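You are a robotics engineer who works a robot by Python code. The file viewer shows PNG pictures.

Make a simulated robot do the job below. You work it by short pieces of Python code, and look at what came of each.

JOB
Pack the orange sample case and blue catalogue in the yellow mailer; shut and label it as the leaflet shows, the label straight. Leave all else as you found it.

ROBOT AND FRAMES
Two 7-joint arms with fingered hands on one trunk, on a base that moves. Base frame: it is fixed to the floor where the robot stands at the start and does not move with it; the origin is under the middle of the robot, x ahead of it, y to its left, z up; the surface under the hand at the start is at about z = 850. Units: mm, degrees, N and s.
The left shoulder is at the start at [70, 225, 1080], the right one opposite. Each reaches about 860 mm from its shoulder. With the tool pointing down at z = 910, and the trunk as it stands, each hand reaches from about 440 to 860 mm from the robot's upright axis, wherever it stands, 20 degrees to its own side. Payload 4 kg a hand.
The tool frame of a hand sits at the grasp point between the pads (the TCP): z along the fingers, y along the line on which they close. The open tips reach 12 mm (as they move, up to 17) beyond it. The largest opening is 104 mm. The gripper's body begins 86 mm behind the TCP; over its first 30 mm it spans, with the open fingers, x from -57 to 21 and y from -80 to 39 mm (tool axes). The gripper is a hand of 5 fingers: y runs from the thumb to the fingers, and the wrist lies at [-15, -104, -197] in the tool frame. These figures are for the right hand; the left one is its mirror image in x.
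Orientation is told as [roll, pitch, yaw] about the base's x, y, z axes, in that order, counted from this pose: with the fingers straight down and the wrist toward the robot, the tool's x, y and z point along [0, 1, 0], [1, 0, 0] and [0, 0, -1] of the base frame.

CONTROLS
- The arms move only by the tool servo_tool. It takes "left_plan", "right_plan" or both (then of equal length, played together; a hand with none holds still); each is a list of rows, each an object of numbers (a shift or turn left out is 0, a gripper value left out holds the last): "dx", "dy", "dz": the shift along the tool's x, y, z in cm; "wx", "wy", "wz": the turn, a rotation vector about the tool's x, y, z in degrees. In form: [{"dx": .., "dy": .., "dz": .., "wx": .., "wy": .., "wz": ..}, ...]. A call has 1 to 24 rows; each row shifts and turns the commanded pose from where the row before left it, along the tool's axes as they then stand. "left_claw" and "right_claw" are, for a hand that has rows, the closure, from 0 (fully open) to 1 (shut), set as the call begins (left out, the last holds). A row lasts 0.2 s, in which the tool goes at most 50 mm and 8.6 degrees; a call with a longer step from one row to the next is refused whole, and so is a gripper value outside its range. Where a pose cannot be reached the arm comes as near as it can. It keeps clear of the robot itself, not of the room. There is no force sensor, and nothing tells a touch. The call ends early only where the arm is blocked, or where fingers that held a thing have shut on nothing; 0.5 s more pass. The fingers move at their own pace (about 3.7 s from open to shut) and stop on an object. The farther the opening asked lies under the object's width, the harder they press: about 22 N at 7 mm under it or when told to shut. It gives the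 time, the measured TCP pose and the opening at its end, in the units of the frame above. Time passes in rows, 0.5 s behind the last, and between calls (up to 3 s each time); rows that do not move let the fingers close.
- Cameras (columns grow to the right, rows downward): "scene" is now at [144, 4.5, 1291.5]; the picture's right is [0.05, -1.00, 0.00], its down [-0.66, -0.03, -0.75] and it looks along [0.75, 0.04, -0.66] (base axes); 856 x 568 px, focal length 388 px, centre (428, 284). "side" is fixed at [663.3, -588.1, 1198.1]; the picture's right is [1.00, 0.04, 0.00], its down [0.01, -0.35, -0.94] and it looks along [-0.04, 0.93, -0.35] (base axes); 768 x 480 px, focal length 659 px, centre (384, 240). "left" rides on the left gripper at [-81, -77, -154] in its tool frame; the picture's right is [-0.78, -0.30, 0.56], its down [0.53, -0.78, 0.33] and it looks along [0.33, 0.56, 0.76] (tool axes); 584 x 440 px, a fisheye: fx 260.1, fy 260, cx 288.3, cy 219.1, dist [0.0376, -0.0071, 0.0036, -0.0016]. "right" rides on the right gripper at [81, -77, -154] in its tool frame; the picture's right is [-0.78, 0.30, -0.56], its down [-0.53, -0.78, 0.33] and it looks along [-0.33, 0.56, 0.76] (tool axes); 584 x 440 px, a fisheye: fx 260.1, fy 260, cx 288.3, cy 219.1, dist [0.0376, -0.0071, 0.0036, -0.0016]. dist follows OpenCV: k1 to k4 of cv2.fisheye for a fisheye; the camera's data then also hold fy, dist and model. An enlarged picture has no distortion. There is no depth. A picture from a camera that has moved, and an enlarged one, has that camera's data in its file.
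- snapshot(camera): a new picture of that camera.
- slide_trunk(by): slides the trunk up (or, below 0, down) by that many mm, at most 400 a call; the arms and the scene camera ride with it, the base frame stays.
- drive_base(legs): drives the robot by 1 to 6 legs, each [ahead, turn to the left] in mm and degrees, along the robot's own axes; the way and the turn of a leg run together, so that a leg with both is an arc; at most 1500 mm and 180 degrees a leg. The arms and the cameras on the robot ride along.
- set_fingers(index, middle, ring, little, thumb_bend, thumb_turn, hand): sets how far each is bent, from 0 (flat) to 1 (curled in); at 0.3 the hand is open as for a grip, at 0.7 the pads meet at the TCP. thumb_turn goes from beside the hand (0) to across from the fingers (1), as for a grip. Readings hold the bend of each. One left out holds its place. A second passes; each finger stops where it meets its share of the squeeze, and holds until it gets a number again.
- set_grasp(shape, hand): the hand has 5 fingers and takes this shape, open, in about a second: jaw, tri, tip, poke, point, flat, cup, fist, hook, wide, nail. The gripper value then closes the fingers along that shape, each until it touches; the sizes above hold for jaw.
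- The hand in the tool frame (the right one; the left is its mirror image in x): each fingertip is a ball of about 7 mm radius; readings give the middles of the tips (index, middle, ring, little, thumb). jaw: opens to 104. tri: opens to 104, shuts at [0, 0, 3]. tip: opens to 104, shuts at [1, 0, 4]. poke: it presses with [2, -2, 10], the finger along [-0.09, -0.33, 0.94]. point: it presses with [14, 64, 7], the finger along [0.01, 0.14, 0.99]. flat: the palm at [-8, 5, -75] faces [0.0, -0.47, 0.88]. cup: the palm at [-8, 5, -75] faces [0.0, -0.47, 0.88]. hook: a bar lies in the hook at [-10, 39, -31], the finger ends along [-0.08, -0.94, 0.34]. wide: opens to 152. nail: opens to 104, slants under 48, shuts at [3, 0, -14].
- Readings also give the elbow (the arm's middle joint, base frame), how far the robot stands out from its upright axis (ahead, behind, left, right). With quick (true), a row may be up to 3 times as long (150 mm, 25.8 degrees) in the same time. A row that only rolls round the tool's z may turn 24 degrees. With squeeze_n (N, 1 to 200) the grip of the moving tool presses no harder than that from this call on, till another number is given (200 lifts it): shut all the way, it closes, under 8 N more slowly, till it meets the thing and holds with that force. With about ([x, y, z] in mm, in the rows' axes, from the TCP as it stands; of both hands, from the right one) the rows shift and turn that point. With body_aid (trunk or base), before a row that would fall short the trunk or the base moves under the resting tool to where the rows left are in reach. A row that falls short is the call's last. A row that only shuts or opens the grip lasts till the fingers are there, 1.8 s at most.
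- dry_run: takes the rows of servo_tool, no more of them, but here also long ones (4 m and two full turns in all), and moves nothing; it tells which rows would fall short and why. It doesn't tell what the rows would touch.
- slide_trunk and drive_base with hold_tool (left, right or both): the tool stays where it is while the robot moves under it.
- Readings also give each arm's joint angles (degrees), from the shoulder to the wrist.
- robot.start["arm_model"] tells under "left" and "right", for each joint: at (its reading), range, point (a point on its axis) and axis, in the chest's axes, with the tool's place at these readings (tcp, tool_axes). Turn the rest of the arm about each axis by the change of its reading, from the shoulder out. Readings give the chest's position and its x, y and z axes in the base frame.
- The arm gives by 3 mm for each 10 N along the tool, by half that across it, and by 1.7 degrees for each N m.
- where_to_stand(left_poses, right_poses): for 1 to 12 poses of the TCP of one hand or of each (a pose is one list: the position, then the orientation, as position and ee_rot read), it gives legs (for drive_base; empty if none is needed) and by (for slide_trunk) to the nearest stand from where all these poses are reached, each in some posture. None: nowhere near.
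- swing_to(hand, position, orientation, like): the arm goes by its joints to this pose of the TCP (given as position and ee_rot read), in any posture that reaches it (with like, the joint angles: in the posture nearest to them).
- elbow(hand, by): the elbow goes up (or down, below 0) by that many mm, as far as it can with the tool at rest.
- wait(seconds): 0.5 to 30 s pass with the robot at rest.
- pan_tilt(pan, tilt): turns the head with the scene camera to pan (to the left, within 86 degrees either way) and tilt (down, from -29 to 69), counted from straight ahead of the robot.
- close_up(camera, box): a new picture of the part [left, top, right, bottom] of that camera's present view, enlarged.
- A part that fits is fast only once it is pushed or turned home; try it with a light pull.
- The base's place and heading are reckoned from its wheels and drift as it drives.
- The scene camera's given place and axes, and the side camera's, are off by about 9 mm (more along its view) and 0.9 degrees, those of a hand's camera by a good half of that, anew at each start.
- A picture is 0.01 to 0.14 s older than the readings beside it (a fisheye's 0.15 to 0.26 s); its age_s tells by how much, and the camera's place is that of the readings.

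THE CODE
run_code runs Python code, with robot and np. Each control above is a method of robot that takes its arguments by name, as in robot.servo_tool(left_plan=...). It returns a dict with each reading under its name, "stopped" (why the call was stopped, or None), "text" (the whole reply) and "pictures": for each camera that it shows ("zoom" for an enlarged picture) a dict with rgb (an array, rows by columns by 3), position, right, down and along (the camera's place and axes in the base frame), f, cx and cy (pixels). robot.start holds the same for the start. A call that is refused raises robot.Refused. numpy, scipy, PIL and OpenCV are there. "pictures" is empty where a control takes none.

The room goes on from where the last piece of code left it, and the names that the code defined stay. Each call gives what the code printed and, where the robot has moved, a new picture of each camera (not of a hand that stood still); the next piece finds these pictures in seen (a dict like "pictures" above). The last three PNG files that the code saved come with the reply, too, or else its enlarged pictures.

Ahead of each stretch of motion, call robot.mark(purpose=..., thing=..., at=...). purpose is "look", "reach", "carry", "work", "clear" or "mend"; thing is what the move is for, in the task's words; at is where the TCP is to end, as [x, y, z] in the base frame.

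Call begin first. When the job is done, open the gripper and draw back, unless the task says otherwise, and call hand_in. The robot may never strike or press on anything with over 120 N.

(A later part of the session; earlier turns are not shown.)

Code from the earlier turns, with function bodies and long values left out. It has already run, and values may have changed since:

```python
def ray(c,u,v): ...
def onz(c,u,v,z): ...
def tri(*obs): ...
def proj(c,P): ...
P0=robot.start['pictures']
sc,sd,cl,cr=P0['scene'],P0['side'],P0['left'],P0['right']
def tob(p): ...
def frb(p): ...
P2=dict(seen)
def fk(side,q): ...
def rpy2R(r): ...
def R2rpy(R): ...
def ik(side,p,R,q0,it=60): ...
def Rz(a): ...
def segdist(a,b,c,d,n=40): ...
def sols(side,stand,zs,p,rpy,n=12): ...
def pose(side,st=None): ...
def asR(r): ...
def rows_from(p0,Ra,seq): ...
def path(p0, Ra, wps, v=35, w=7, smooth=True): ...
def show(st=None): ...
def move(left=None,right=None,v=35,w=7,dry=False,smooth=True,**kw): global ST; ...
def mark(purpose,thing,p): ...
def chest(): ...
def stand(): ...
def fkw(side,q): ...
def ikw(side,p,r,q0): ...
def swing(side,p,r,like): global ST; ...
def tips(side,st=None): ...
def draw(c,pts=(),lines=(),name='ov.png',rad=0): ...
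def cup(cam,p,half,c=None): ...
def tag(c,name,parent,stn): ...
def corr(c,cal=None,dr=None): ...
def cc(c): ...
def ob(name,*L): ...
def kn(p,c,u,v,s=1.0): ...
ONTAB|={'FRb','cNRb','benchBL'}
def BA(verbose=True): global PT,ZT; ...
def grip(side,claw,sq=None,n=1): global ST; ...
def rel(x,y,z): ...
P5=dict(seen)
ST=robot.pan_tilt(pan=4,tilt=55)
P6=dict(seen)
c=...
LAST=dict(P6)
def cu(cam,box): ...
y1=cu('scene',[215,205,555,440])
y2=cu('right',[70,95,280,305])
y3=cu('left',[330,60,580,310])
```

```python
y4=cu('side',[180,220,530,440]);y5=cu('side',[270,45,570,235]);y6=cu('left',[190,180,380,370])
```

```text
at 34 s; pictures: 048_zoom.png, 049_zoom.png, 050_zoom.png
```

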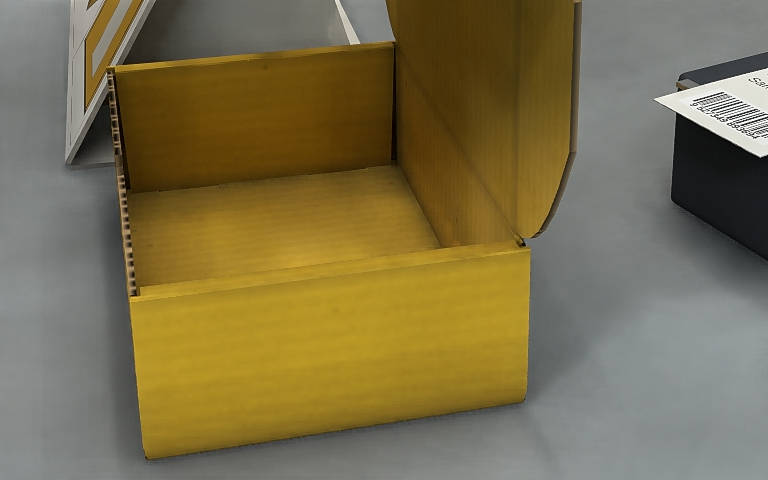

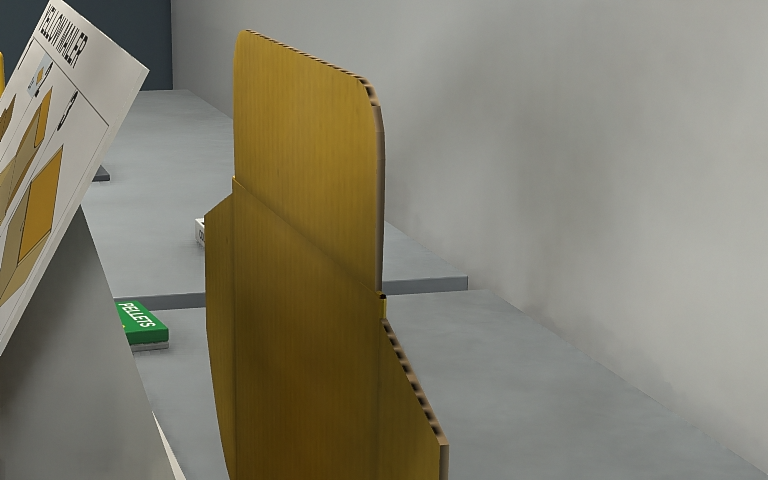

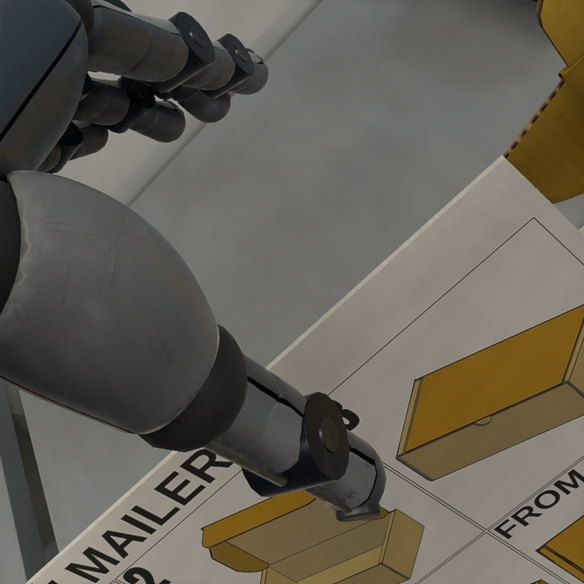

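```python
CUR=2
L6=P6['left']
ob('FRt',(y1,544,515),(y2,149,465),(y4,130,302),(L6,550,201));ob('FLt',(y1,169,478),(y2,191,189),(y4,107,67),(L6,460,308))
ob('BRt',(y1,561,298),(y2,377,457),(y4,531,249));ob('BLt',(y1,231,273),(y2,378,227),(L6,400,243));ob('FRb',(y1,542,546),(y4,146,459))
ob('lfTR',(y1,72,141),(y2,397,50),(y5,149,69),(y6,504,156));ob('lfBR',(y1,138,551),(y2,167,194),(y4,67,165),(L6,454,334))
ob('lidR',(y1,549,175),(y2,425,400),(y5,384,297));ob('lidL',(y1,187,150),(y5,234,177))
ob('wRt',(y1,648,210),(y2,415,500),(y5,444,445),(L6,499,86));ob('wLt',(y1,104,171),(y2,411,110),(y5,206,216))
ob('wRm',(y1,639,258),(y4,573,152),(y2,396,507));ob('wLm',(y1,134,220),(y5,208,325))
ob('inBL',(y1,265,318),(y2,365,265),(y4,397,165));
ob('catFR',(y1,664,126),(sd,680,411));ob('catFL',(y1,584,110),(sd,645,365))
ob('labFL',(y1,393,58),(sd,556,245));ob('labFR',(y1,481,46),(sd,608,267))
TL=tips('left');kn(TL[4],y6,355,488);kn(TL[0],y6,246,73);kn(TL[1],y6,209,101);kn(TL[2],y6,165,121)
kn(TL[4],P6['scene'],94,256,2);kn(tips('right')[4],P6['scene'],536,189,2)
BA()
```

```text
{'scene': array([ 1.04, -6.09, -4.12, -0.59,  0.24, -0.17]), 'side': array([ -3.84,   2.91, -16.51,  -0.13,   0.63,   0.22]), 'left': array([ 6.19,  0.06,  6.27,  0.02,  0.26, -0.49]), 'right': array([ 3.49, -0.77,  4.94, -0.13, -0.12, -0.03])} {0: array([-4.21, -6.75, -0.46]), 1: array([ -7.71, -11.29,   0.5 ])} 850.5834069373902
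BLt [622. -49. 925.] [0.3 0.9 0.6 0.2 0.4]
BRt [ 623.6 -286.8  921.7] [0.9 0.7 1.3 0.9 0.2 1.1]
FLt [471.7 -46.7 921.9] [0.1 1.6 0.4 1.8 1.3 1.3 0.1]
FRb [ 469.1 -285.6  850.5] [0.4 0.4 0.6 0.4 0.1]
FRt [ 469.1 -285.2  920.9] [0.9 0.6 0.5 0.7 0.5 0.4 0.5]
benchBL [988.6 557.  850.7] [0.2 0.3 0.2 0.1]
cFL [937.3 510.5 867.4] [0.6 0.3 0.2 0.6 0.3]
cFR [943.7 456.5 867.9] [0.2 0.2 0.7 0.8 0.4]
cNL [849.6 500.  867. ] [0.5 0.5 0.6]
cNR [856.4 446.1 866.5] [0.3 0.4 1.2 0.6]
cNRb [856.8 445.8 850.6] [0.2 0.3 0. ]
catFL [ 847.8 -296.7  861.2] [0.5 0.5]
catFR [ 833.5 -368.5  861.5] [0.5 0.6]
inBL [623.1 -55.6 851.3] [0.5 0.3 0.5]
labFL [ 837.4 -131.4  925.1] [0.4 0.5]
labFR [ 858.  -204.3  925. ] [0. 0.]
lfBR [444.3 -11.6 852.6] [0.4 0.4 0.2 0.6 0.9 0.9 0.2 0.1 0.5]
lfTL [ 606.7  401.4 1115.4] [0.2 0.6 0.2 0.4]
lfTR [ 595.7  -16.5 1112.9] [0.2 0.3 0.5 0.2 0.7 0.5 0.9 0.3 0.2]
lidL [ 623.9  -59.9 1071.5] [0. 0.]
lidR [ 623.3 -274.9 1071. ] [0.5 0.7 0.1]
pumpBR [988.7 608.  851.2] [1.1 0.9 0.2 0.7]
wLm [623.4   0.9 989.3] [0.7 0.6]
wLt [ 624.5    2.  1042.5] [0.2 0.7 0.4]
wRm [ 622.7 -336.4  986.6] [0.8 0.3 0.8]
wRt [ 622.8 -336.4 1042.1] [0.1 0.4 0.3 0.3]
[1.4 0.8 0.2 0.2 0.6 1.  0.5 1.4 0.8 0.2 0.6 2.7 1.3]
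at 34 s; pictures: none, as the robot has not moved
```

```python
mark('carry','orange sample case',[556,-121,874])
move(right=[([545,-235,1170],[0,0,85]),([548,-126,975],[0,0,90]),([555,-121,905],None,22),([556,-121,874],None,12)],v=42)
print(ST['right_fingertips'])
```

```text
left [ 573.5   39.3 1218.6] [ -0.2   0.1 -14.8] open 103.9 elbow [ 237.6  262.4 1332.9] q [ 75.7  93.5 -54.6 132.8  89.1 -71.5  27. ]
right [ 556.3 -122.6  873.7] [-0.2 -0.2 90.1] open 47.1 elbow [ 507.9 -529.8 1121.6] q [ 52.4   5.2 -89.6  83.6  60.4 -46.7 -12.6]
t 37.1 stopped None chest [ 173.1 -292.5 1320.2]
[[6.3, 29.0, 3.7], [-10.8, 29.0, 3.8], [-27.9, 29.7, 0.0], [-43.3, 25.7, -12.1], [0.5, -36.2, 2.8]]
at 37 s; pictures: scene, right, side
```

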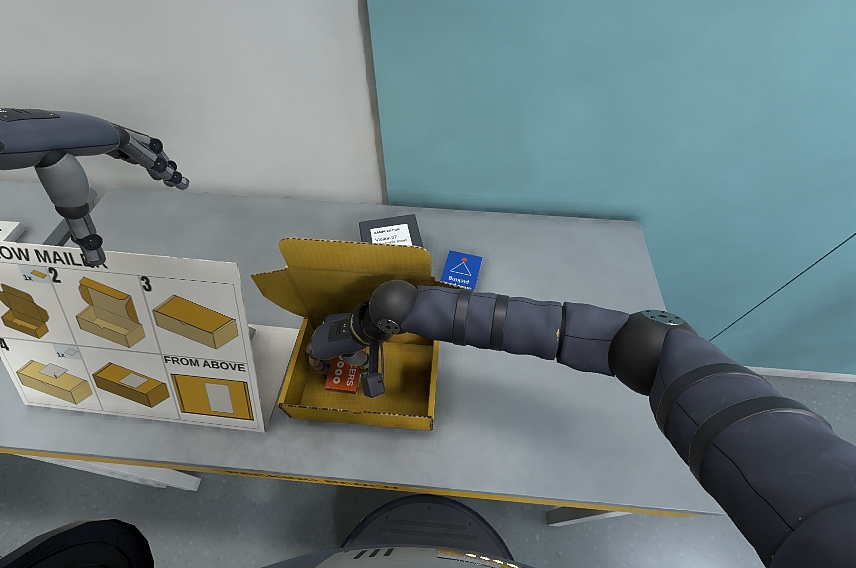

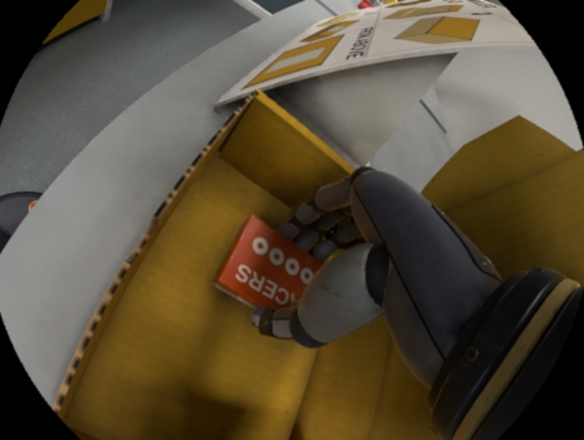

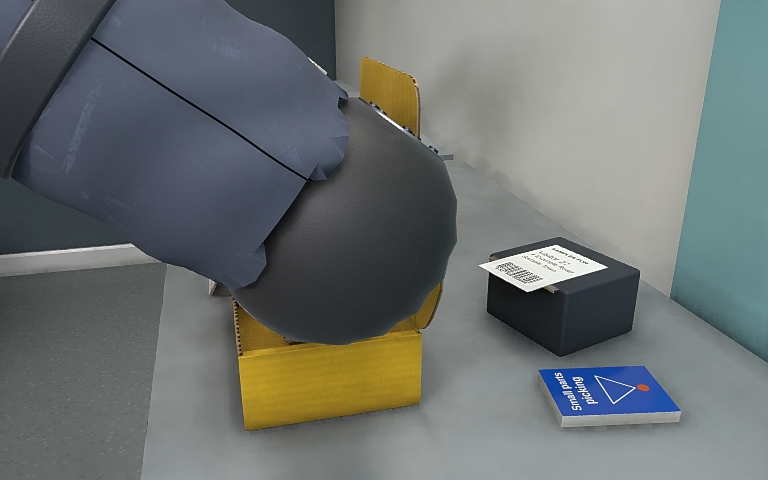

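```python
c=cc(sd)
CAT=np.array([tob(onz(c,*p,861.3)) for p in [(562,417),(680,411),(645,365),(538,370)]]);print(CAT,CAT.mean(0),np.degrees(np.arctan2(*(CAT[1]+CAT[2]-CAT[0]-CAT[3])[1::-1])))
print('printer',[tob(onz(c,*p,ZT)) for p in [(487,313),(561,356),(633,331)]])
print('label',[tob(onz(c,*p,925)) for p in [(478,265),(528,292),(608,267),(556,245)]])
mark('clear','orange sample case',[552,-130,960])
grip('right',0.38)
mark('reach','blue catalogue',[783,-322,868])
move(right=[([555,-123,905],None,18),([550,-150,985],None),([560,-340,1085],[0,0,87]),([670,-400,1085],[0,0,83]),([772,-340,985],[0,0,80]),([782,-324,935],[0,0,79],28)],v=42)
```

```text
[[ 730.  -350.5  861.3]
 [ 832.5 -368.7  861.3]
 [ 848.8 -296.3  861.3]
 [ 744.7 -278.1  861.3]] [ 789.  -323.4  861.3] -10.004928506539663
printer [array([ 753.3, -136.6,  850.6]), array([ 788.6, -244.6,  850.6]), array([ 891. , -217.2,  850.6])]
label [array([ 726.8, -164. ,  925. ]), array([ 748.1, -239. ,  925. ]), array([ 858.2, -204.2,  925. ]), array([ 836.3, -132.1,  925. ])]
open 66.0 [0.45, 0.46, 0.45, 0.45, 0.44, 0.99] [[6.1, 38.5, 4.3], [-11.0, 39.2, 3.3], [-28.0, 39.7, 0.7], [-43.3, 41.7, -12.3], [0.3, -41.2, 3.5]] None
left [ 573.6   39.4 1219.2] [  0.    0.  -14.9] open 103.9 elbow [ 240.4  261.3 1331.8] q [ 75.8  93.5 -54.5 132.8  89.1 -71.6  27. ]
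right [ 781.8 -324.4  931.6] [ 0.2  0.3 78.8] open 65.0 elbow [ 531.4 -606.6 1174.2] q [ 62.3  19.4 -73.6  60.5  91.8 -56.2 -49.6]
t 42.7 stopped None chest [ 172.8 -292.8 1319.9]
at 43 s; pictures: scene, right, side
```

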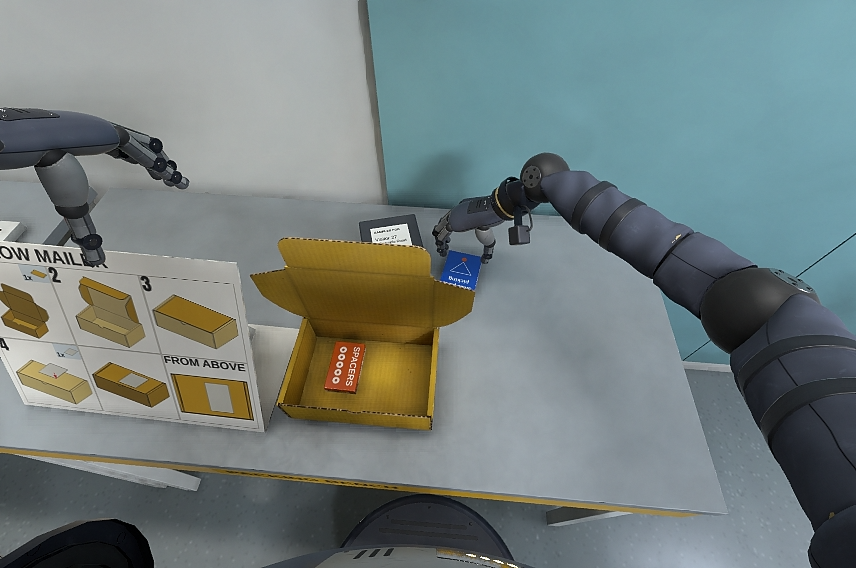

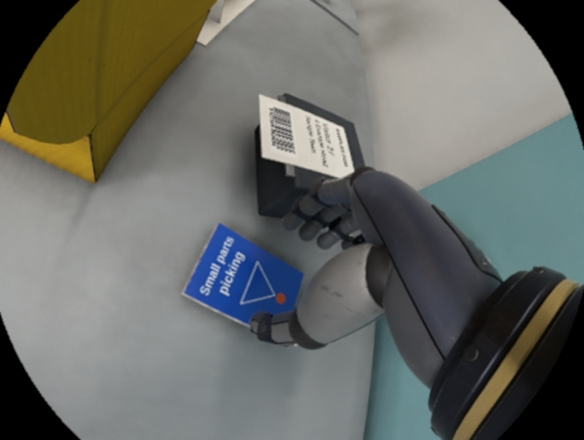

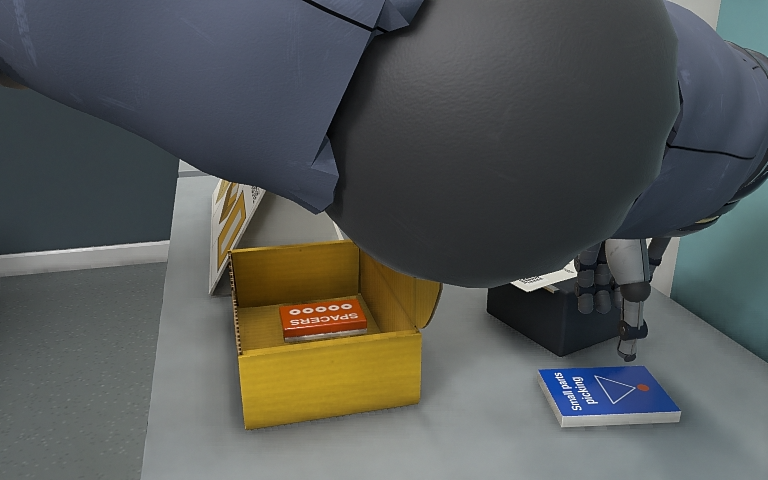

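```python
def keep():
    P={k:c for k,c in seen.items() if k!='zoom'}
    for k,c in P.items(): tag(c,k,c,2)
    LAST.update(P);return P
P7=keep();ST7=ST
y7=cu('right',[170,200,320,350]);y8=cu('right',[235,85,375,225]);y9=cu('side',[470,230,700,440])
```

```text
at 43 s; pictures: 056_zoom.png, 057_zoom.png, 058_zoom.png
```

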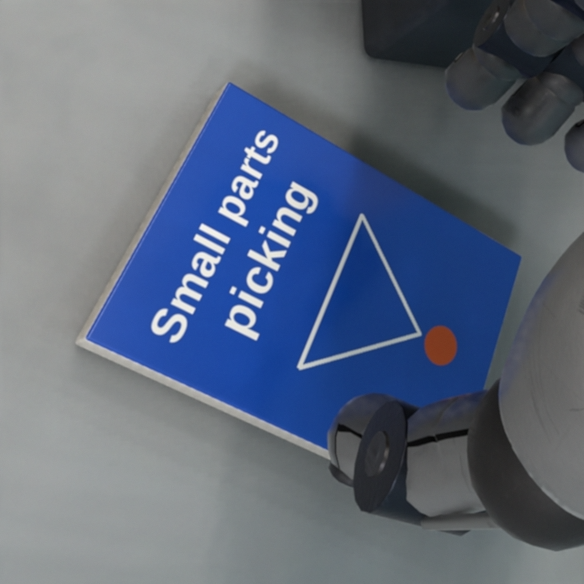

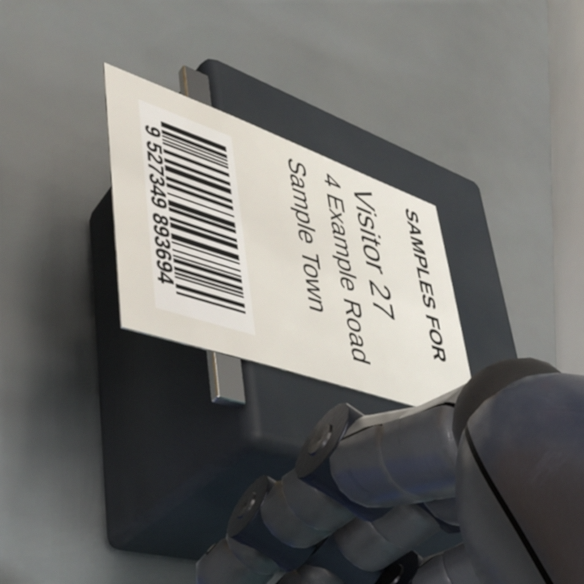

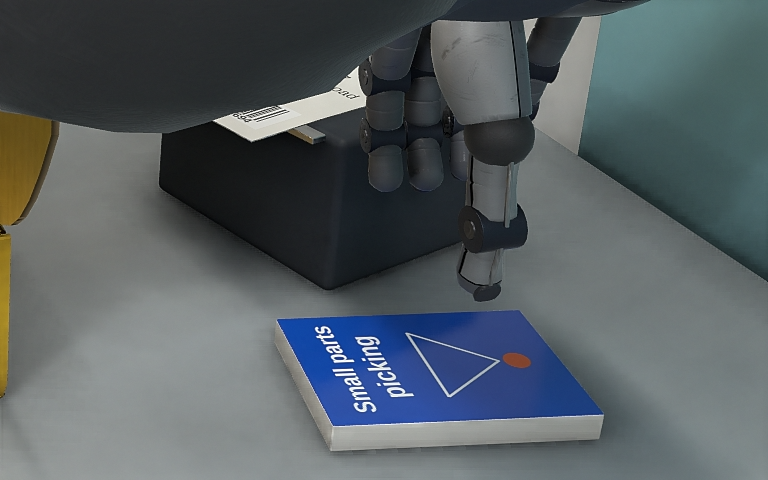

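```python
ob('catNR',(y7,87,339),(y9,333,426));ob('catNL',(y7,229,82),(y9,276,319));ob('catFL',(y7,521,257),(y9,520,310));ob('catFR',(y9,604,414))
ob('catNRb',(y7,76,344),(y9,332,450));ONTAB.add('catNRb')
ob('catdot',(y7,440.5,345.5),(y9,516.5,360),(y1,619.5,132.5))
ob('labNL',(y8,105,63),(sd,478,265));ob('labNR',(y8,121,328),(y9,254,142));ob('labFL',(y8,436,206))
ob('barR',(y8,217,400),(y9,314,139))
T7=tips('right');kn(T7[0],y9,385,173);kn(T7[1],y9,425,172);kn(T7[4],y9,480,273);kn(T7[0],y7,477,78);kn(T7[1],y7,532,114)
BA()
c=cc(y8);print([tob(onz(c,*p,924)) for p in [(181,66),(195,69),(244,403),(217,400)]])
```

```text
{'scene': array([ 1.26, -6.03, -4.18, -0.58,  0.23, -0.16]), 'side': array([ -3.94,   2.76, -17.26,  -0.14,   0.65,   0.18]), 'left': array([ 6.21,  0.08,  6.24,  0.03,  0.26, -0.5 ]), 'right': array([ 3.08, -0.85,  5.43, -0.15, -0.1 , -0.04])} {0: array([-4.22, -6.6 , -0.48]), 1: array([ -7.52, -11.04,   0.49])} 850.6510910051164
BLt [622.1 -49.2 925. ] [0.3 1.  0.7 0.3 0.4]
BRt [ 623.7 -287.   921.7] [0.9 0.8 1.4 0.9 0.2 1.2]
FLt [471.8 -46.8 921.8] [0.1 1.6 0.5 1.8 1.2 1.4 0.1]
FRb [ 469.2 -285.8  850.4] [0.4 0.3 0.6 0.4 0.2]
FRt [ 469.1 -285.3  920.7] [0.8 0.5 0.4 0.8 0.4 0.4 0.4]
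barR [ 775.3 -242.   924.5] [0.1 0. ]
benchBL [989.  556.9 850.7] [0.2 0.3 0.2 0.1]
cFL [937.7 510.4 867.4] [0.6 0.4 0.2 0.6 0.3]
cFR [944.1 456.5 867.9] [0.2 0.4 0.7 0.8 0.5]
cNL [849.7 499.9 867.3] [0.5 0.5 0.6]
cNR [856.7 446.1 866.6] [0.2 0.6 1.2 0.6]
cNRb [857.  445.8 850.7] [0.2 0.4 0.1]
catFL [ 848.4 -297.1  861.1] [0.8 0.5 0.5 0. ]
catFR [ 834.2 -368.7  861. ] [0.3 0.5 0.2]
catNL [ 745.1 -277.8  861.5] [0.1 0.1]
catNR [ 731.4 -350.4  861.5] [0.3 0.2]
catNRb [ 731.6 -350.7  850.7] [0.1 0.2 0.1]
catdot [ 824.1 -329.8  861.3] [0.7 0.3 0.4]
inBL [623.2 -55.7 851.2] [0.5 0.2 0.5]
labFL [ 837.5 -131.6  925.8] [0.2 0.7 0.5]
labFR [ 858.3 -204.5  925.1] [0.1 0.1]
labNL [ 727.6 -162.7  924.5] [0.1 0.1]
labNR [ 749.2 -236.9  924. ] [0.6 0.5]
lfBR [444.4 -11.6 852.3] [0.5 0.4 0.3 0.6 0.9 0.9 0.3 0.2 0.5]
lfTL [ 606.9  401.3 1115.5] [0.2 0.5 0.2 0.3]
lfTR [ 595.7  -16.6 1113. ] [0.2 0.3 0.5 0.2 0.7 0.5 0.7 0.4 0.1]
lidL [ 623.9  -60.  1071.7] [0. 0.]
lidR [ 623.3 -275.1 1071.2] [0.5 0.7 0.1]
pumpBR [989.1 607.9 851.2] [1.2 0.9 0.1 0.9]
wLm [623.5   0.8 989.3] [0.7 0.6]
wLt [ 624.5    1.7 1042.6] [0.1 0.6 0.4]
wRm [ 622.7 -336.5  986.6] [0.9 0.3 0.8]
wRt [ 622.9 -336.5 1042.2] [0.1 0.3 0.2 0.3]
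[1.3 0.8 0.4 0.4 0.6 0.9 0.6 1.4 0.8 0.3 0.6 2.8 1.4 1.  0.  1.2 1.3 0.6]
[array([ 747. , -144.7,  924. ]), array([ 751. , -142.2,  924. ]), array([ 782.7, -238.4,  924. ]), array([ 775.5, -241.6,  924. ])]
at 43 s; pictures: none, as the robot has not moved
```

```python
mark('reach','blue catalogue',[783,-322.5,862.7])
move(right=[([783,-323,885],[0,0,79.6],14),([783,-322.5,862.7],None,8)],right_claw=0.13)
print(tips('right'))
if not ST['stopped']: grip('right',1.0,10)
y=cu('side',[470,260,700,440])
```

```text
left [ 573.9   39.6 1219. ] [ -0.1   0.1 -14.9] open 103.9 elbow [ 240.4  261.3 1331.8] q [ 75.8  93.5 -54.5 132.8  89.1 -71.6  27. ]
right [ 783.1 -321.3  866.4] [ 0.   0.1 79.7] open 91.4 elbow [ 520.6 -577.4 1150.1] q [ 57.1  13.7 -71.8  48.3  92.6 -53.1 -61. ]
t 44.3 stopped None chest [ 173.1 -292.6 1319.9]
[[ 786.5 -269.5  863. ]
 [ 803.2 -273.4  862.5]
 [ 818.4 -273.9  866.4]
 [ 834.6 -278.6  881.9]
 [ 774.3 -373.4  863.5]]
open 69.6 [0.45, 0.45, 0.46, 0.5, 0.42, 0.99] [[6.0, 40.4, 4.1], [-11.1, 40.0, 4.1], [-27.6, 38.6, -0.4], [-41.5, 34.3, -11.0], [1.2, -45.1, 3.1]] None
at 46 s; pictures: scene, right, side, 061_zoom.png
```

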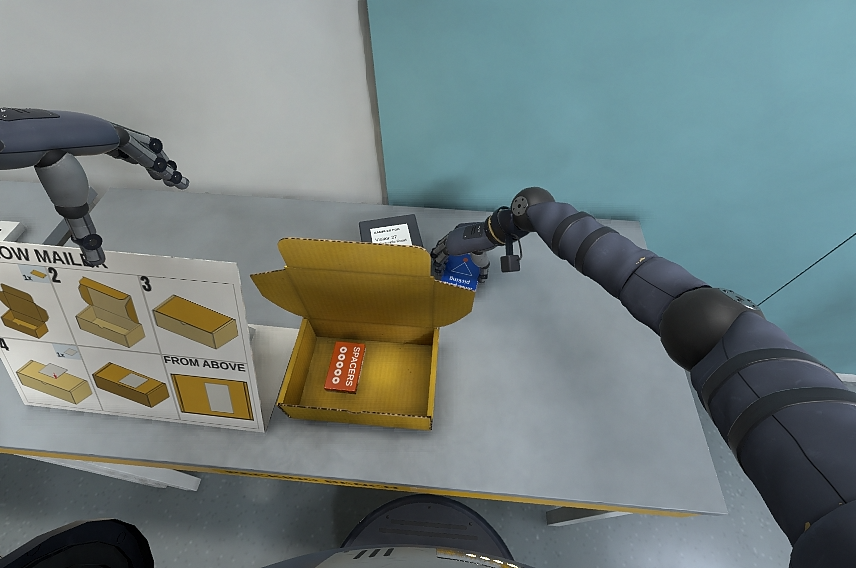

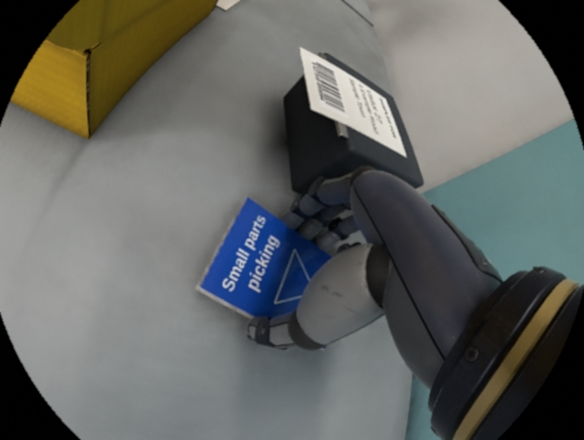

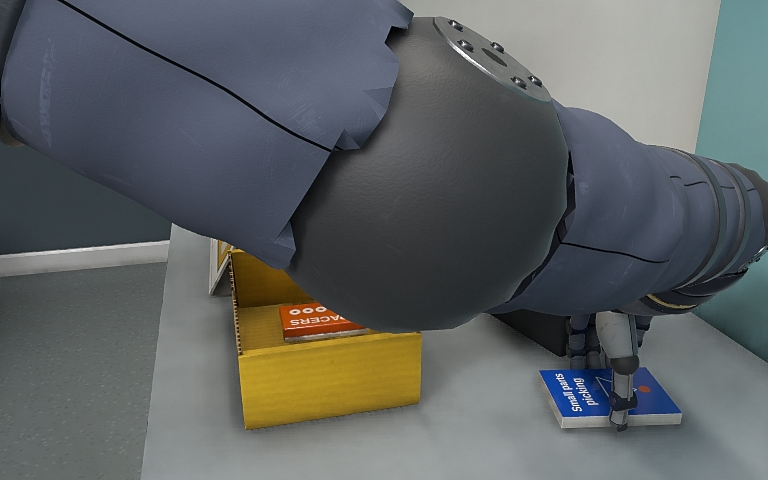

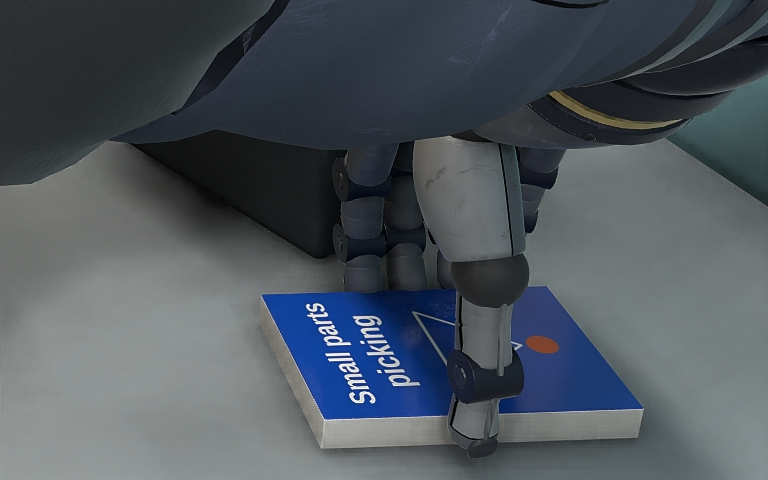

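```python
show();print(tips('right'))
r=robot.snapshot(camera='right');print(r['text'][:600])
y=cu('right',[185,180,345,360])
```

```text
left [ 573.9   39.5 1219. ] [ -0.1   0.1 -14.9] open 103.9 elbow [ 240.4  261.3 1331.8] q [ 75.8  93.5 -54.5 132.8  89.1 -71.6  27. ]
right [ 783.3 -321.7  866.6] [-0.1  0.1 79.7] open 69.6 elbow [ 520.6 -577.4 1150.1] q [ 57.1  13.8 -71.8  48.3  92.6 -53.  -61. ]
t 46.0 stopped None chest [ 173.1 -292.7 1319.9]
[[ 784.6 -280.9  862.4]
 [ 801.4 -284.3  862.4]
 [ 817.4 -288.6  867. ]
 [ 830.2 -295.3  877.6]
 [ 774.1 -365.8  863.6]]
taken
at 46 s; pictures: 064_zoom.png
```

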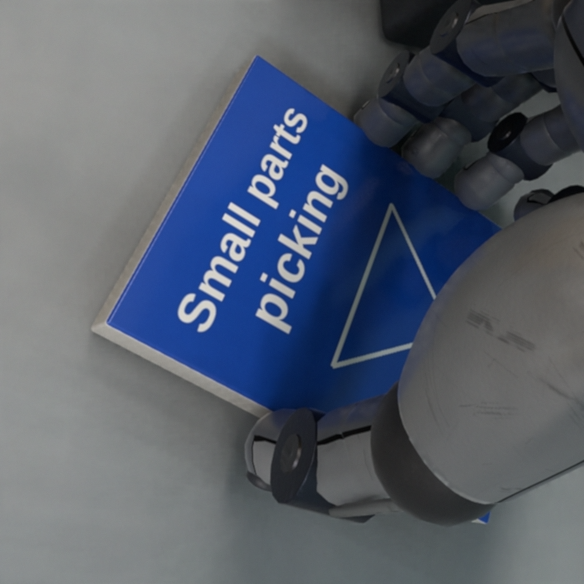

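```python
CMD={s:pose(s) for s in('left','right')}
def play(seqs,**kw):
    global ST
    rows={s:rows_from(*CMD[s],q) for s,q in seqs.items()};n=len(next(iter(rows.values())))
    k=int(np.ceil(n/24));cuts=np.linspace(0,n,k+1).round().astype(int)
    for a,b in zip(cuts[:-1],cuts[1:]):
        ST=robot.servo_tool(**{s+'_plan':r[a:b] for s,r in rows.items()},**kw)
        if ST['stopped']:
            print(ST['text'][:400])
            for s in seqs:CMD[s]=pose(s)
            break
        for s in seqs:CMD[s]=seqs[s][b-1]
    show()
def move(left=None,right=None,v=35,w=7,dry=False,smooth=True,**kw):
    pl={s:path(*CMD[s],wp,v,w,smooth) for s,wp in (('left',left),('right',right)) if wp is not None}
    n=max(x[0] for x in pl.values())
    if dry:
        m=min(n,24);rows={s:rows_from(*CMD[s],x[1](m)) for s,x in pl.items()}
        print(n,'rows',robot.dry_run(**{s+'_plan':r for s,r in rows.items()})['text']);return
    play({s:x[1](n) for s,x in pl.items()},**kw)
mark('mend','blue catalogue',[783,-323,863])
move(right=[([783.1,-323,866],[0,0,79.7],1.5),([783,-323.5,863],None,3)],right_claw=0.24)
grip('right',1.0,10);print(tips('right'))
mark('carry','blue catalogue',[553,-209,867])
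move(right=[([782,-325,875],None,8),([778,-335,920],None,22)])
print(ST['right_fingertips'])
y=cu('right',[185,180,345,360])
```

```text
left [ 573.8   39.6 1219. ] [ -0.1   0.  -14.9] open 103.9 elbow [ 240.4  261.3 1331.8] q [ 75.8  93.5 -54.5 132.8  89.1 -71.6  27. ]
right [ 784.7 -323.6  861.2] [-0.1  0.1 79.7] open 76.7 elbow [ 522.6 -580.4 1146.9] q [ 56.8  13.8 -71.6  47.9  92.7 -53.  -61.7]
t 46.9 stopped None chest [ 173.  -292.7 1319.9]
open 68.0 [0.45, 0.44, 0.45, 0.49, 0.43, 0.99] [[5.9, 40.7, 3.7], [-10.9, 39.9, 3.9], [-27.4, 39.8, -0.4], [-42.9, 37.1, -11.9], [-0.4, -44.5, 3.4]] None
[[ 786.2 -282.5  857.4]
 [ 802.6 -286.3  857.2]
 [ 818.8 -289.3  861.6]
 [ 833.6 -294.7  873.1]
 [ 777.2 -367.4  857.9]]
left [ 573.6   39.2 1219.1] [ -0.    0.1 -14.9] open 103.9 elbow [ 239.6  261.4 1332.2] q [ 75.7  93.6 -54.6 132.8  89.  -71.4  27. ]
right [ 777.8 -335.9  917. ] [ 0.  -0.4 79.6] open 67.9 elbow [ 519.2 -618.1 1169.7] q [ 60.3  20.9 -72.8  60.6  92.5 -55.5 -53. ]
t 49.5 stopped None chest [ 172.6 -294.  1320.5]
[[5.9, 40.7, 3.7], [-10.9, 39.9, 3.9], [-27.4, 39.8, -0.4], [-42.9, 37.1, -11.9], [-0.4, -44.5, 3.4]]
at 49 s; pictures: scene, right, side, 068_zoom.png
```

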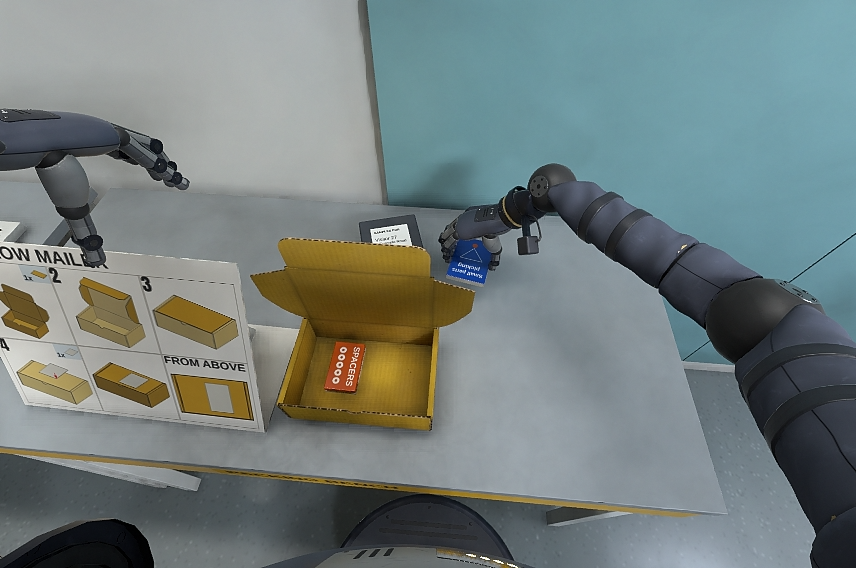

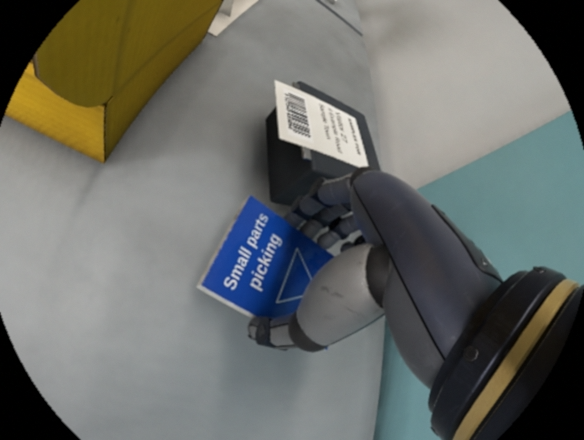

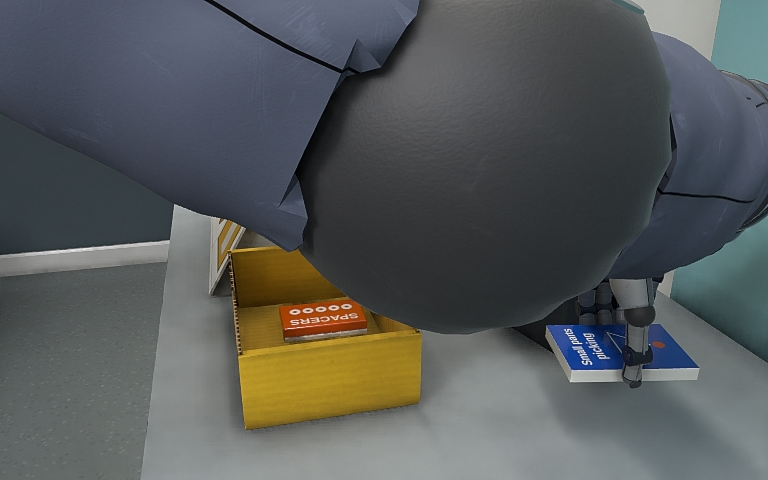

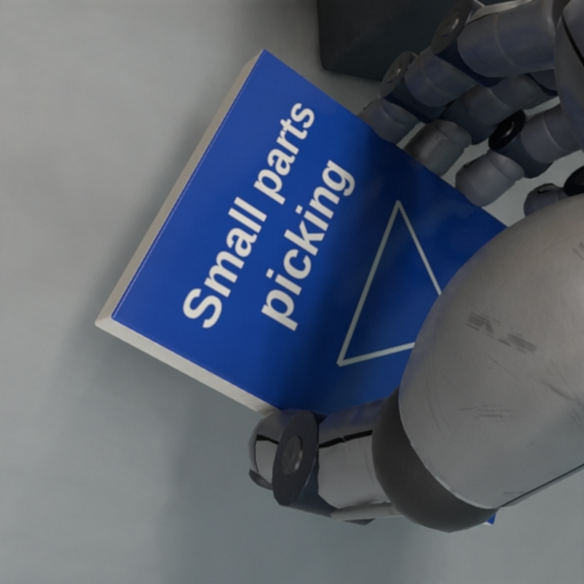

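```python
P8=keep()
print(robot.dry_run(right_plan=[{}])['text']);print(frb(tips('right')))
y10=cu('scene',[215,205,555,440])
def boxlines(cen,yaw,a=90,bl=0,br=0,g=0):
    # cen: (u,v) of the box's middle; a lid angle from shut; bl,br wing folds; g flap fold
    Z=Rz(yaw);o=np.array([cen[0],cen[1],0.]);L=[]
    for z in(ZT,921.5):L.append([(-77.5,119,z),(77.5,119,z),(77.5,-119,z),(-77.5,-119,z),(-77.5,119,z)])
    a=np.radians(a);h=np.array([76,0,922.5]);e=np.array([-np.cos(a),0,np.sin(a)]);n=np.array([-np.sin(a),0,-np.cos(a)]);y=np.array([0,1.,0])
    L.append([h+107.5*y,h+107.5*y+149*e,h-107.5*y+149*e,h-107.5*y])
    for s,b in((1,bl),(-1,br)):
        b=np.radians(b);d=s*y*np.cos(b)+n*np.sin(b);L.append([h+s*106.5*y+e*t+d*r for t,r in[(4,0),(8,12),(33,40),(65,62),(120,62),(141,0)]])
    g=np.radians(g);d=e*np.cos(g)+n*np.sin(g)
    L.append([h+149*e+y*t+d*r for t,r in[(104,0),(104,48),(98,61),(85,66),(-85,66),(-98,61),(-104,48),(-104,0)]])
    return [np.array(l)@Z.T+o for l in L]
draw(cc(y10),lines=boxlines((547,-167),-0.1),name='a.png');draw(cc(y1),lines=boxlines((547,-167),-0.1),name='b.png')
```

```text
every row is in reach
right fingertips at the last pose, as now bent (base frame): [[831.0, -64.0, 915.0], [848.0, -63.0, 915.0], [865.0, -61.0, 919.0], [880.0, -62.0, 931.0], [846.0, -147.0, 916.0]]
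[[ 830.7  -64.2  913.6]
 [ 847.5  -63.3  913.4]
 [ 864.   -61.7  917.7]
 [ 879.7  -62.9  929.2]
 [ 845.8 -148.3  913.3]]
at 49 s; pictures: scene, side, a.png, b.png
```

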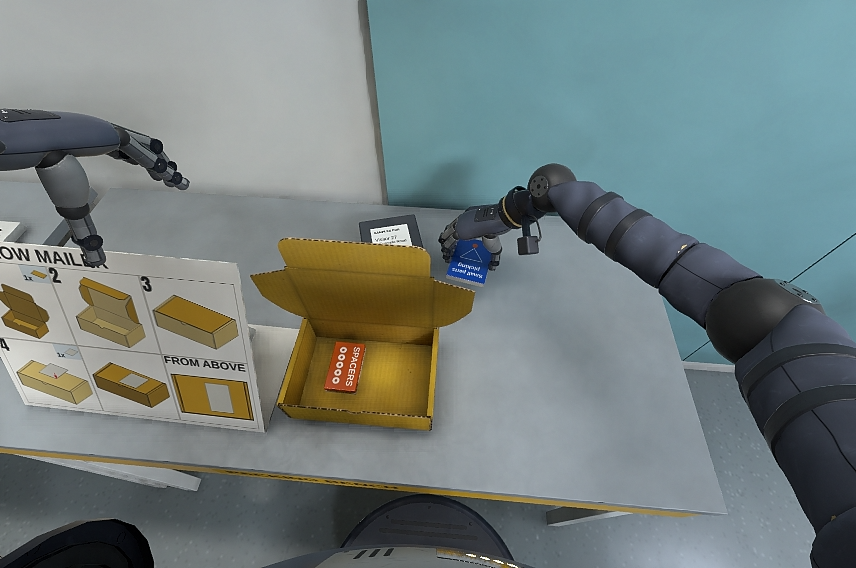

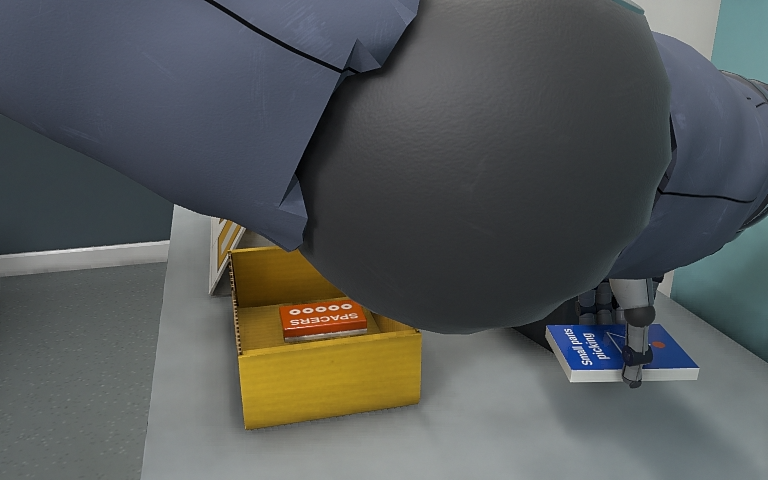

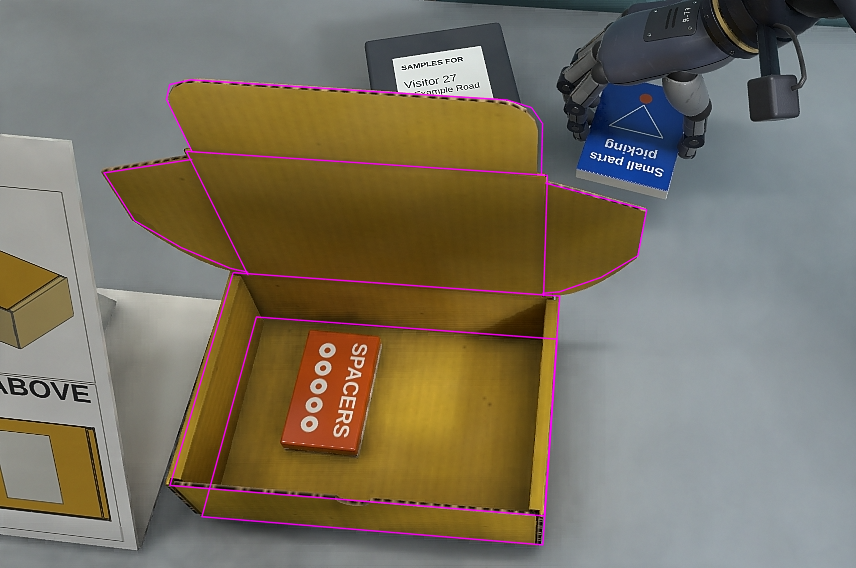

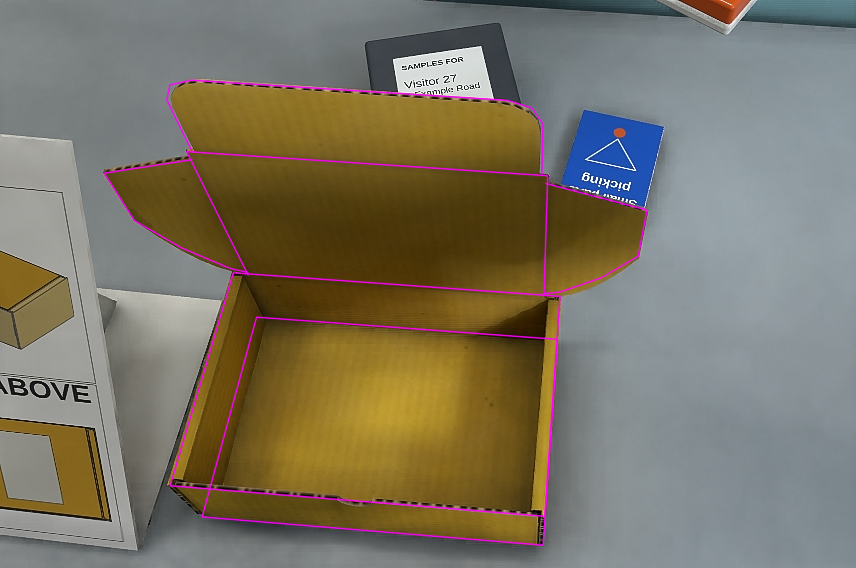

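```python
mark('carry','blue catalogue',[555,-209.5,865])
move(right=[([750,-362,1030],[0,0,81]),([660,-385,1085],[0,0,84]),([556,-345,1085],[0,0,88]),([549,-222,985],[0,0,90]),([554,-209.5,900],None,22),([555,-209.5,865],None,11)],v=38)
print(ST['right_fingertips'])
y=cu('scene',[270,280,470,440])
```

```text
left [ 573.8   39.6 1219. ] [ -0.1   0.  -14.9] open 103.9 elbow [ 239.6  261.4 1332.2] q [ 75.6  93.6 -54.7 132.9  89.  -71.3  27. ]
right [ 554.2 -208.3  865.2] [ 0.3 -0.3 89.9] open 68.4 elbow [ 489.3 -605.7 1120. ] q [ 50.1  19.6 -88.1  94.5  62.2 -45.8 -17.3]
t 54.2 stopped None chest [ 172.7 -293.6 1320.8]
[[5.2, 40.2, 4.3], [-10.9, 39.9, 3.9], [-26.4, 39.0, -0.2], [-42.9, 37.1, -11.9], [-0.4, -44.5, 3.4]]
at 54 s; pictures: scene, right, side, 074_zoom.png
```

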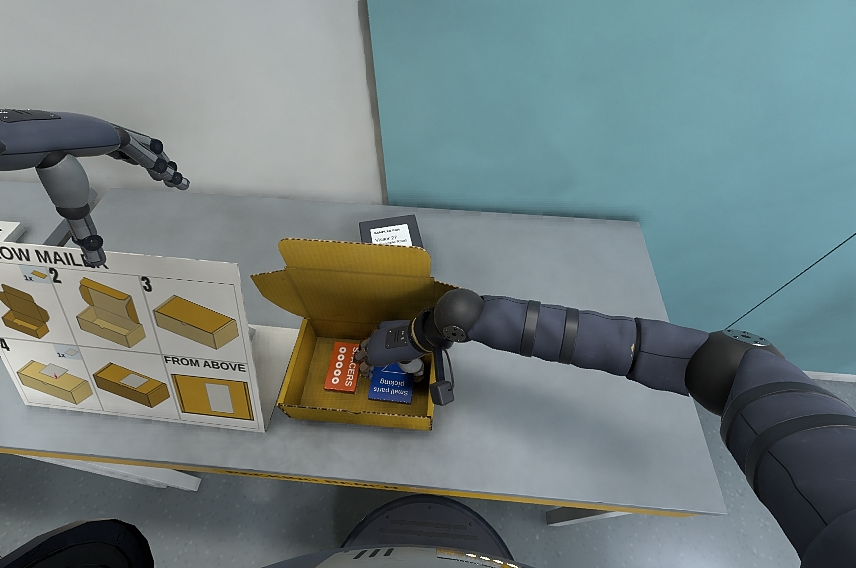

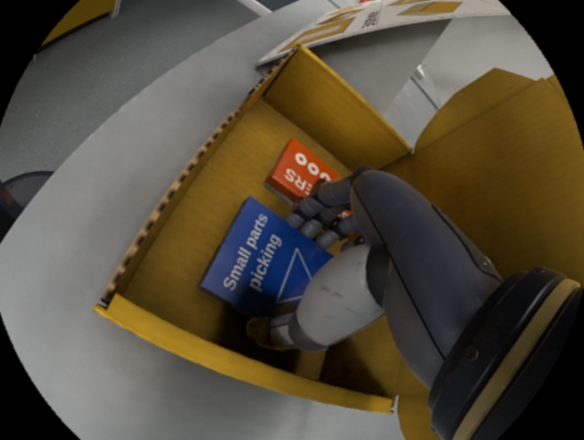

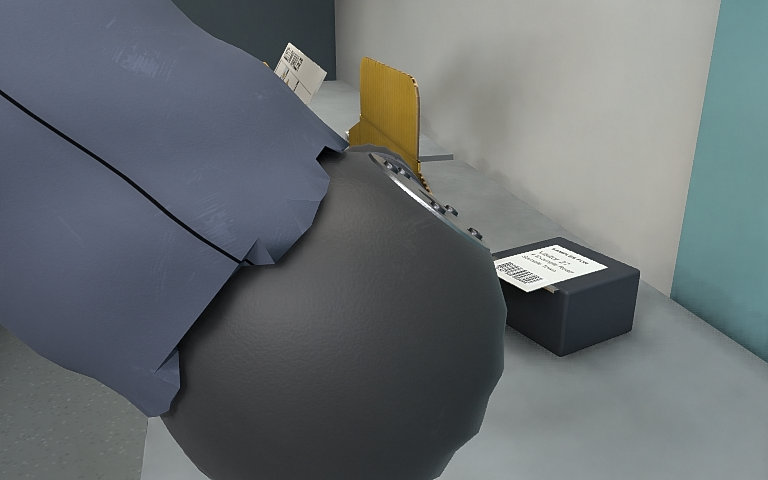

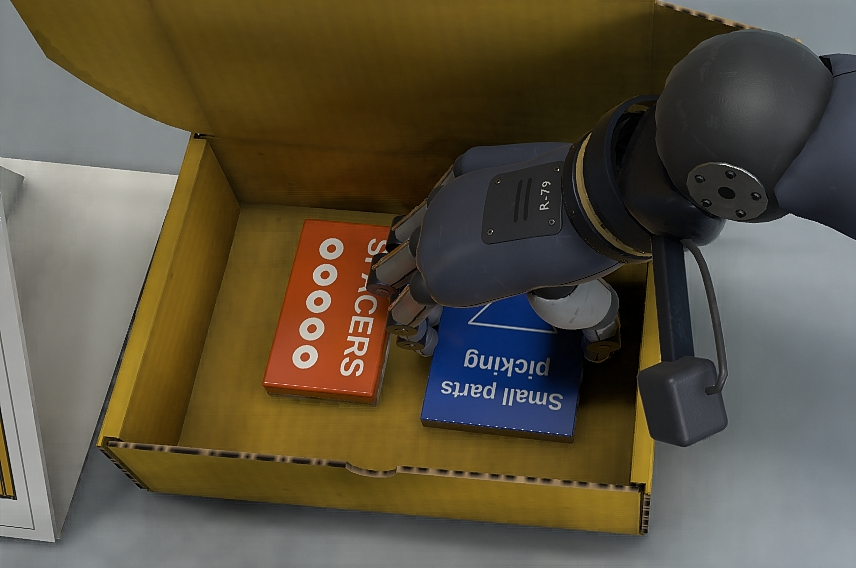

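```python
mark('clear','blue catalogue',[552,-213,945])
grip('right',0.22)
mark('reach','yellow mailer',[545,-280,903])
move(right=[([553,-209,900],None,18),([549,-218,944],None,25),([545,-268,942],None,25),([545,-280,903],None,18)])
if not ST['stopped']: grip('right',1.0,8,n=2)
```

```text
open 80.6 [0.39, 0.38, 0.39, 0.4, 0.4, 0.98] [[6.3, 47.8, 4.0], [-11.1, 48.0, 4.0], [-27.3, 47.8, 0.9], [-42.9, 48.0, -15.1], [-0.2, -49.4, 3.2]] None
left [ 573.7   39.2 1219.2] [  0.    0.  -14.9] open 103.9 elbow [ 239.   260.7 1332.1] q [ 75.6  93.6 -54.7 132.9  88.9 -71.3  27. ]
right [ 544.5 -280.4  902.7] [ 0.3 -0.3 89.8] open 80.0 elbow [ 474.9 -680.9 1145.6] q [ 51.9  33.1 -86.3 108.3  65.5 -47.9 -18. ]
t 57.6 stopped None chest [ 172.7 -294.1 1321. ]
open 5.2 [0.7, 0.7, 0.7, 0.71, 0.64, 1.0] [[5.9, 5.5, 4.7], [-10.9, 5.5, 4.0], [-28.1, 5.7, -0.8], [-43.3, 5.2, -11.9], [0.1, -15.0, 3.0]] None
at 61 s; pictures: scene, right, side
```

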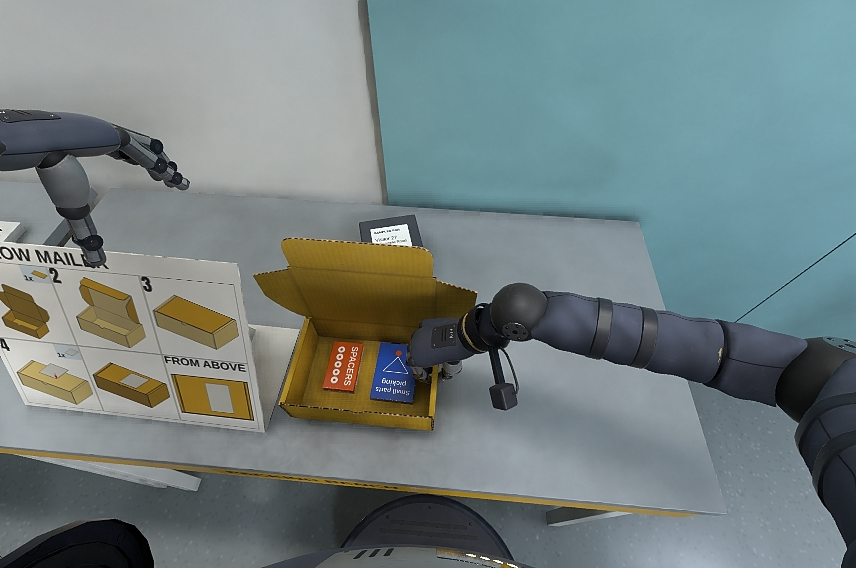

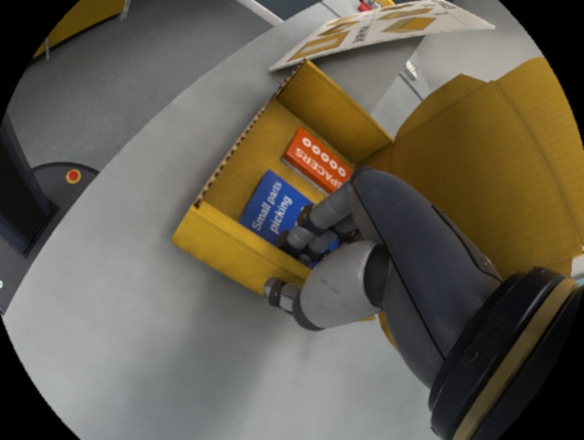

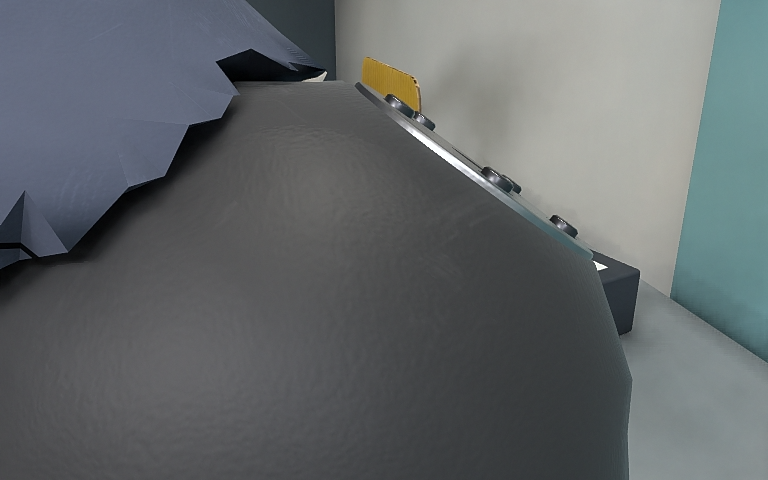

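```python
P9=keep()
sp=tob(cc(sd)['position']);print(sp)
ims=[]
for nm,c in [('sc',sc),('P6scene',P6['scene']),('y3',y3),('P2left',P2['left'])]:
    print(nm,proj(c,frb(sp)),proj(c,frb([sp[0],sp[1],800])))
draw(P6['scene'],[sp],[[sp,[sp[0],sp[1],0]]],'a.png');draw(y3,[sp],[[sp,[sp[0],sp[1],0]]],'b.png')
```

```text
[ 463.6 -766.3 1201.6]
sc [[1004.5   54.3]] [[783.8 312.2]]
P6scene [[1014.2  375.4]] [[719.  466.2]]
y3 [[-7259.4  6123.3]] [[674.9 137.2]]
P2left [[566.1 -39.7]] [[555.1  83.6]]
at 61 s; pictures: a.png, b.png
```

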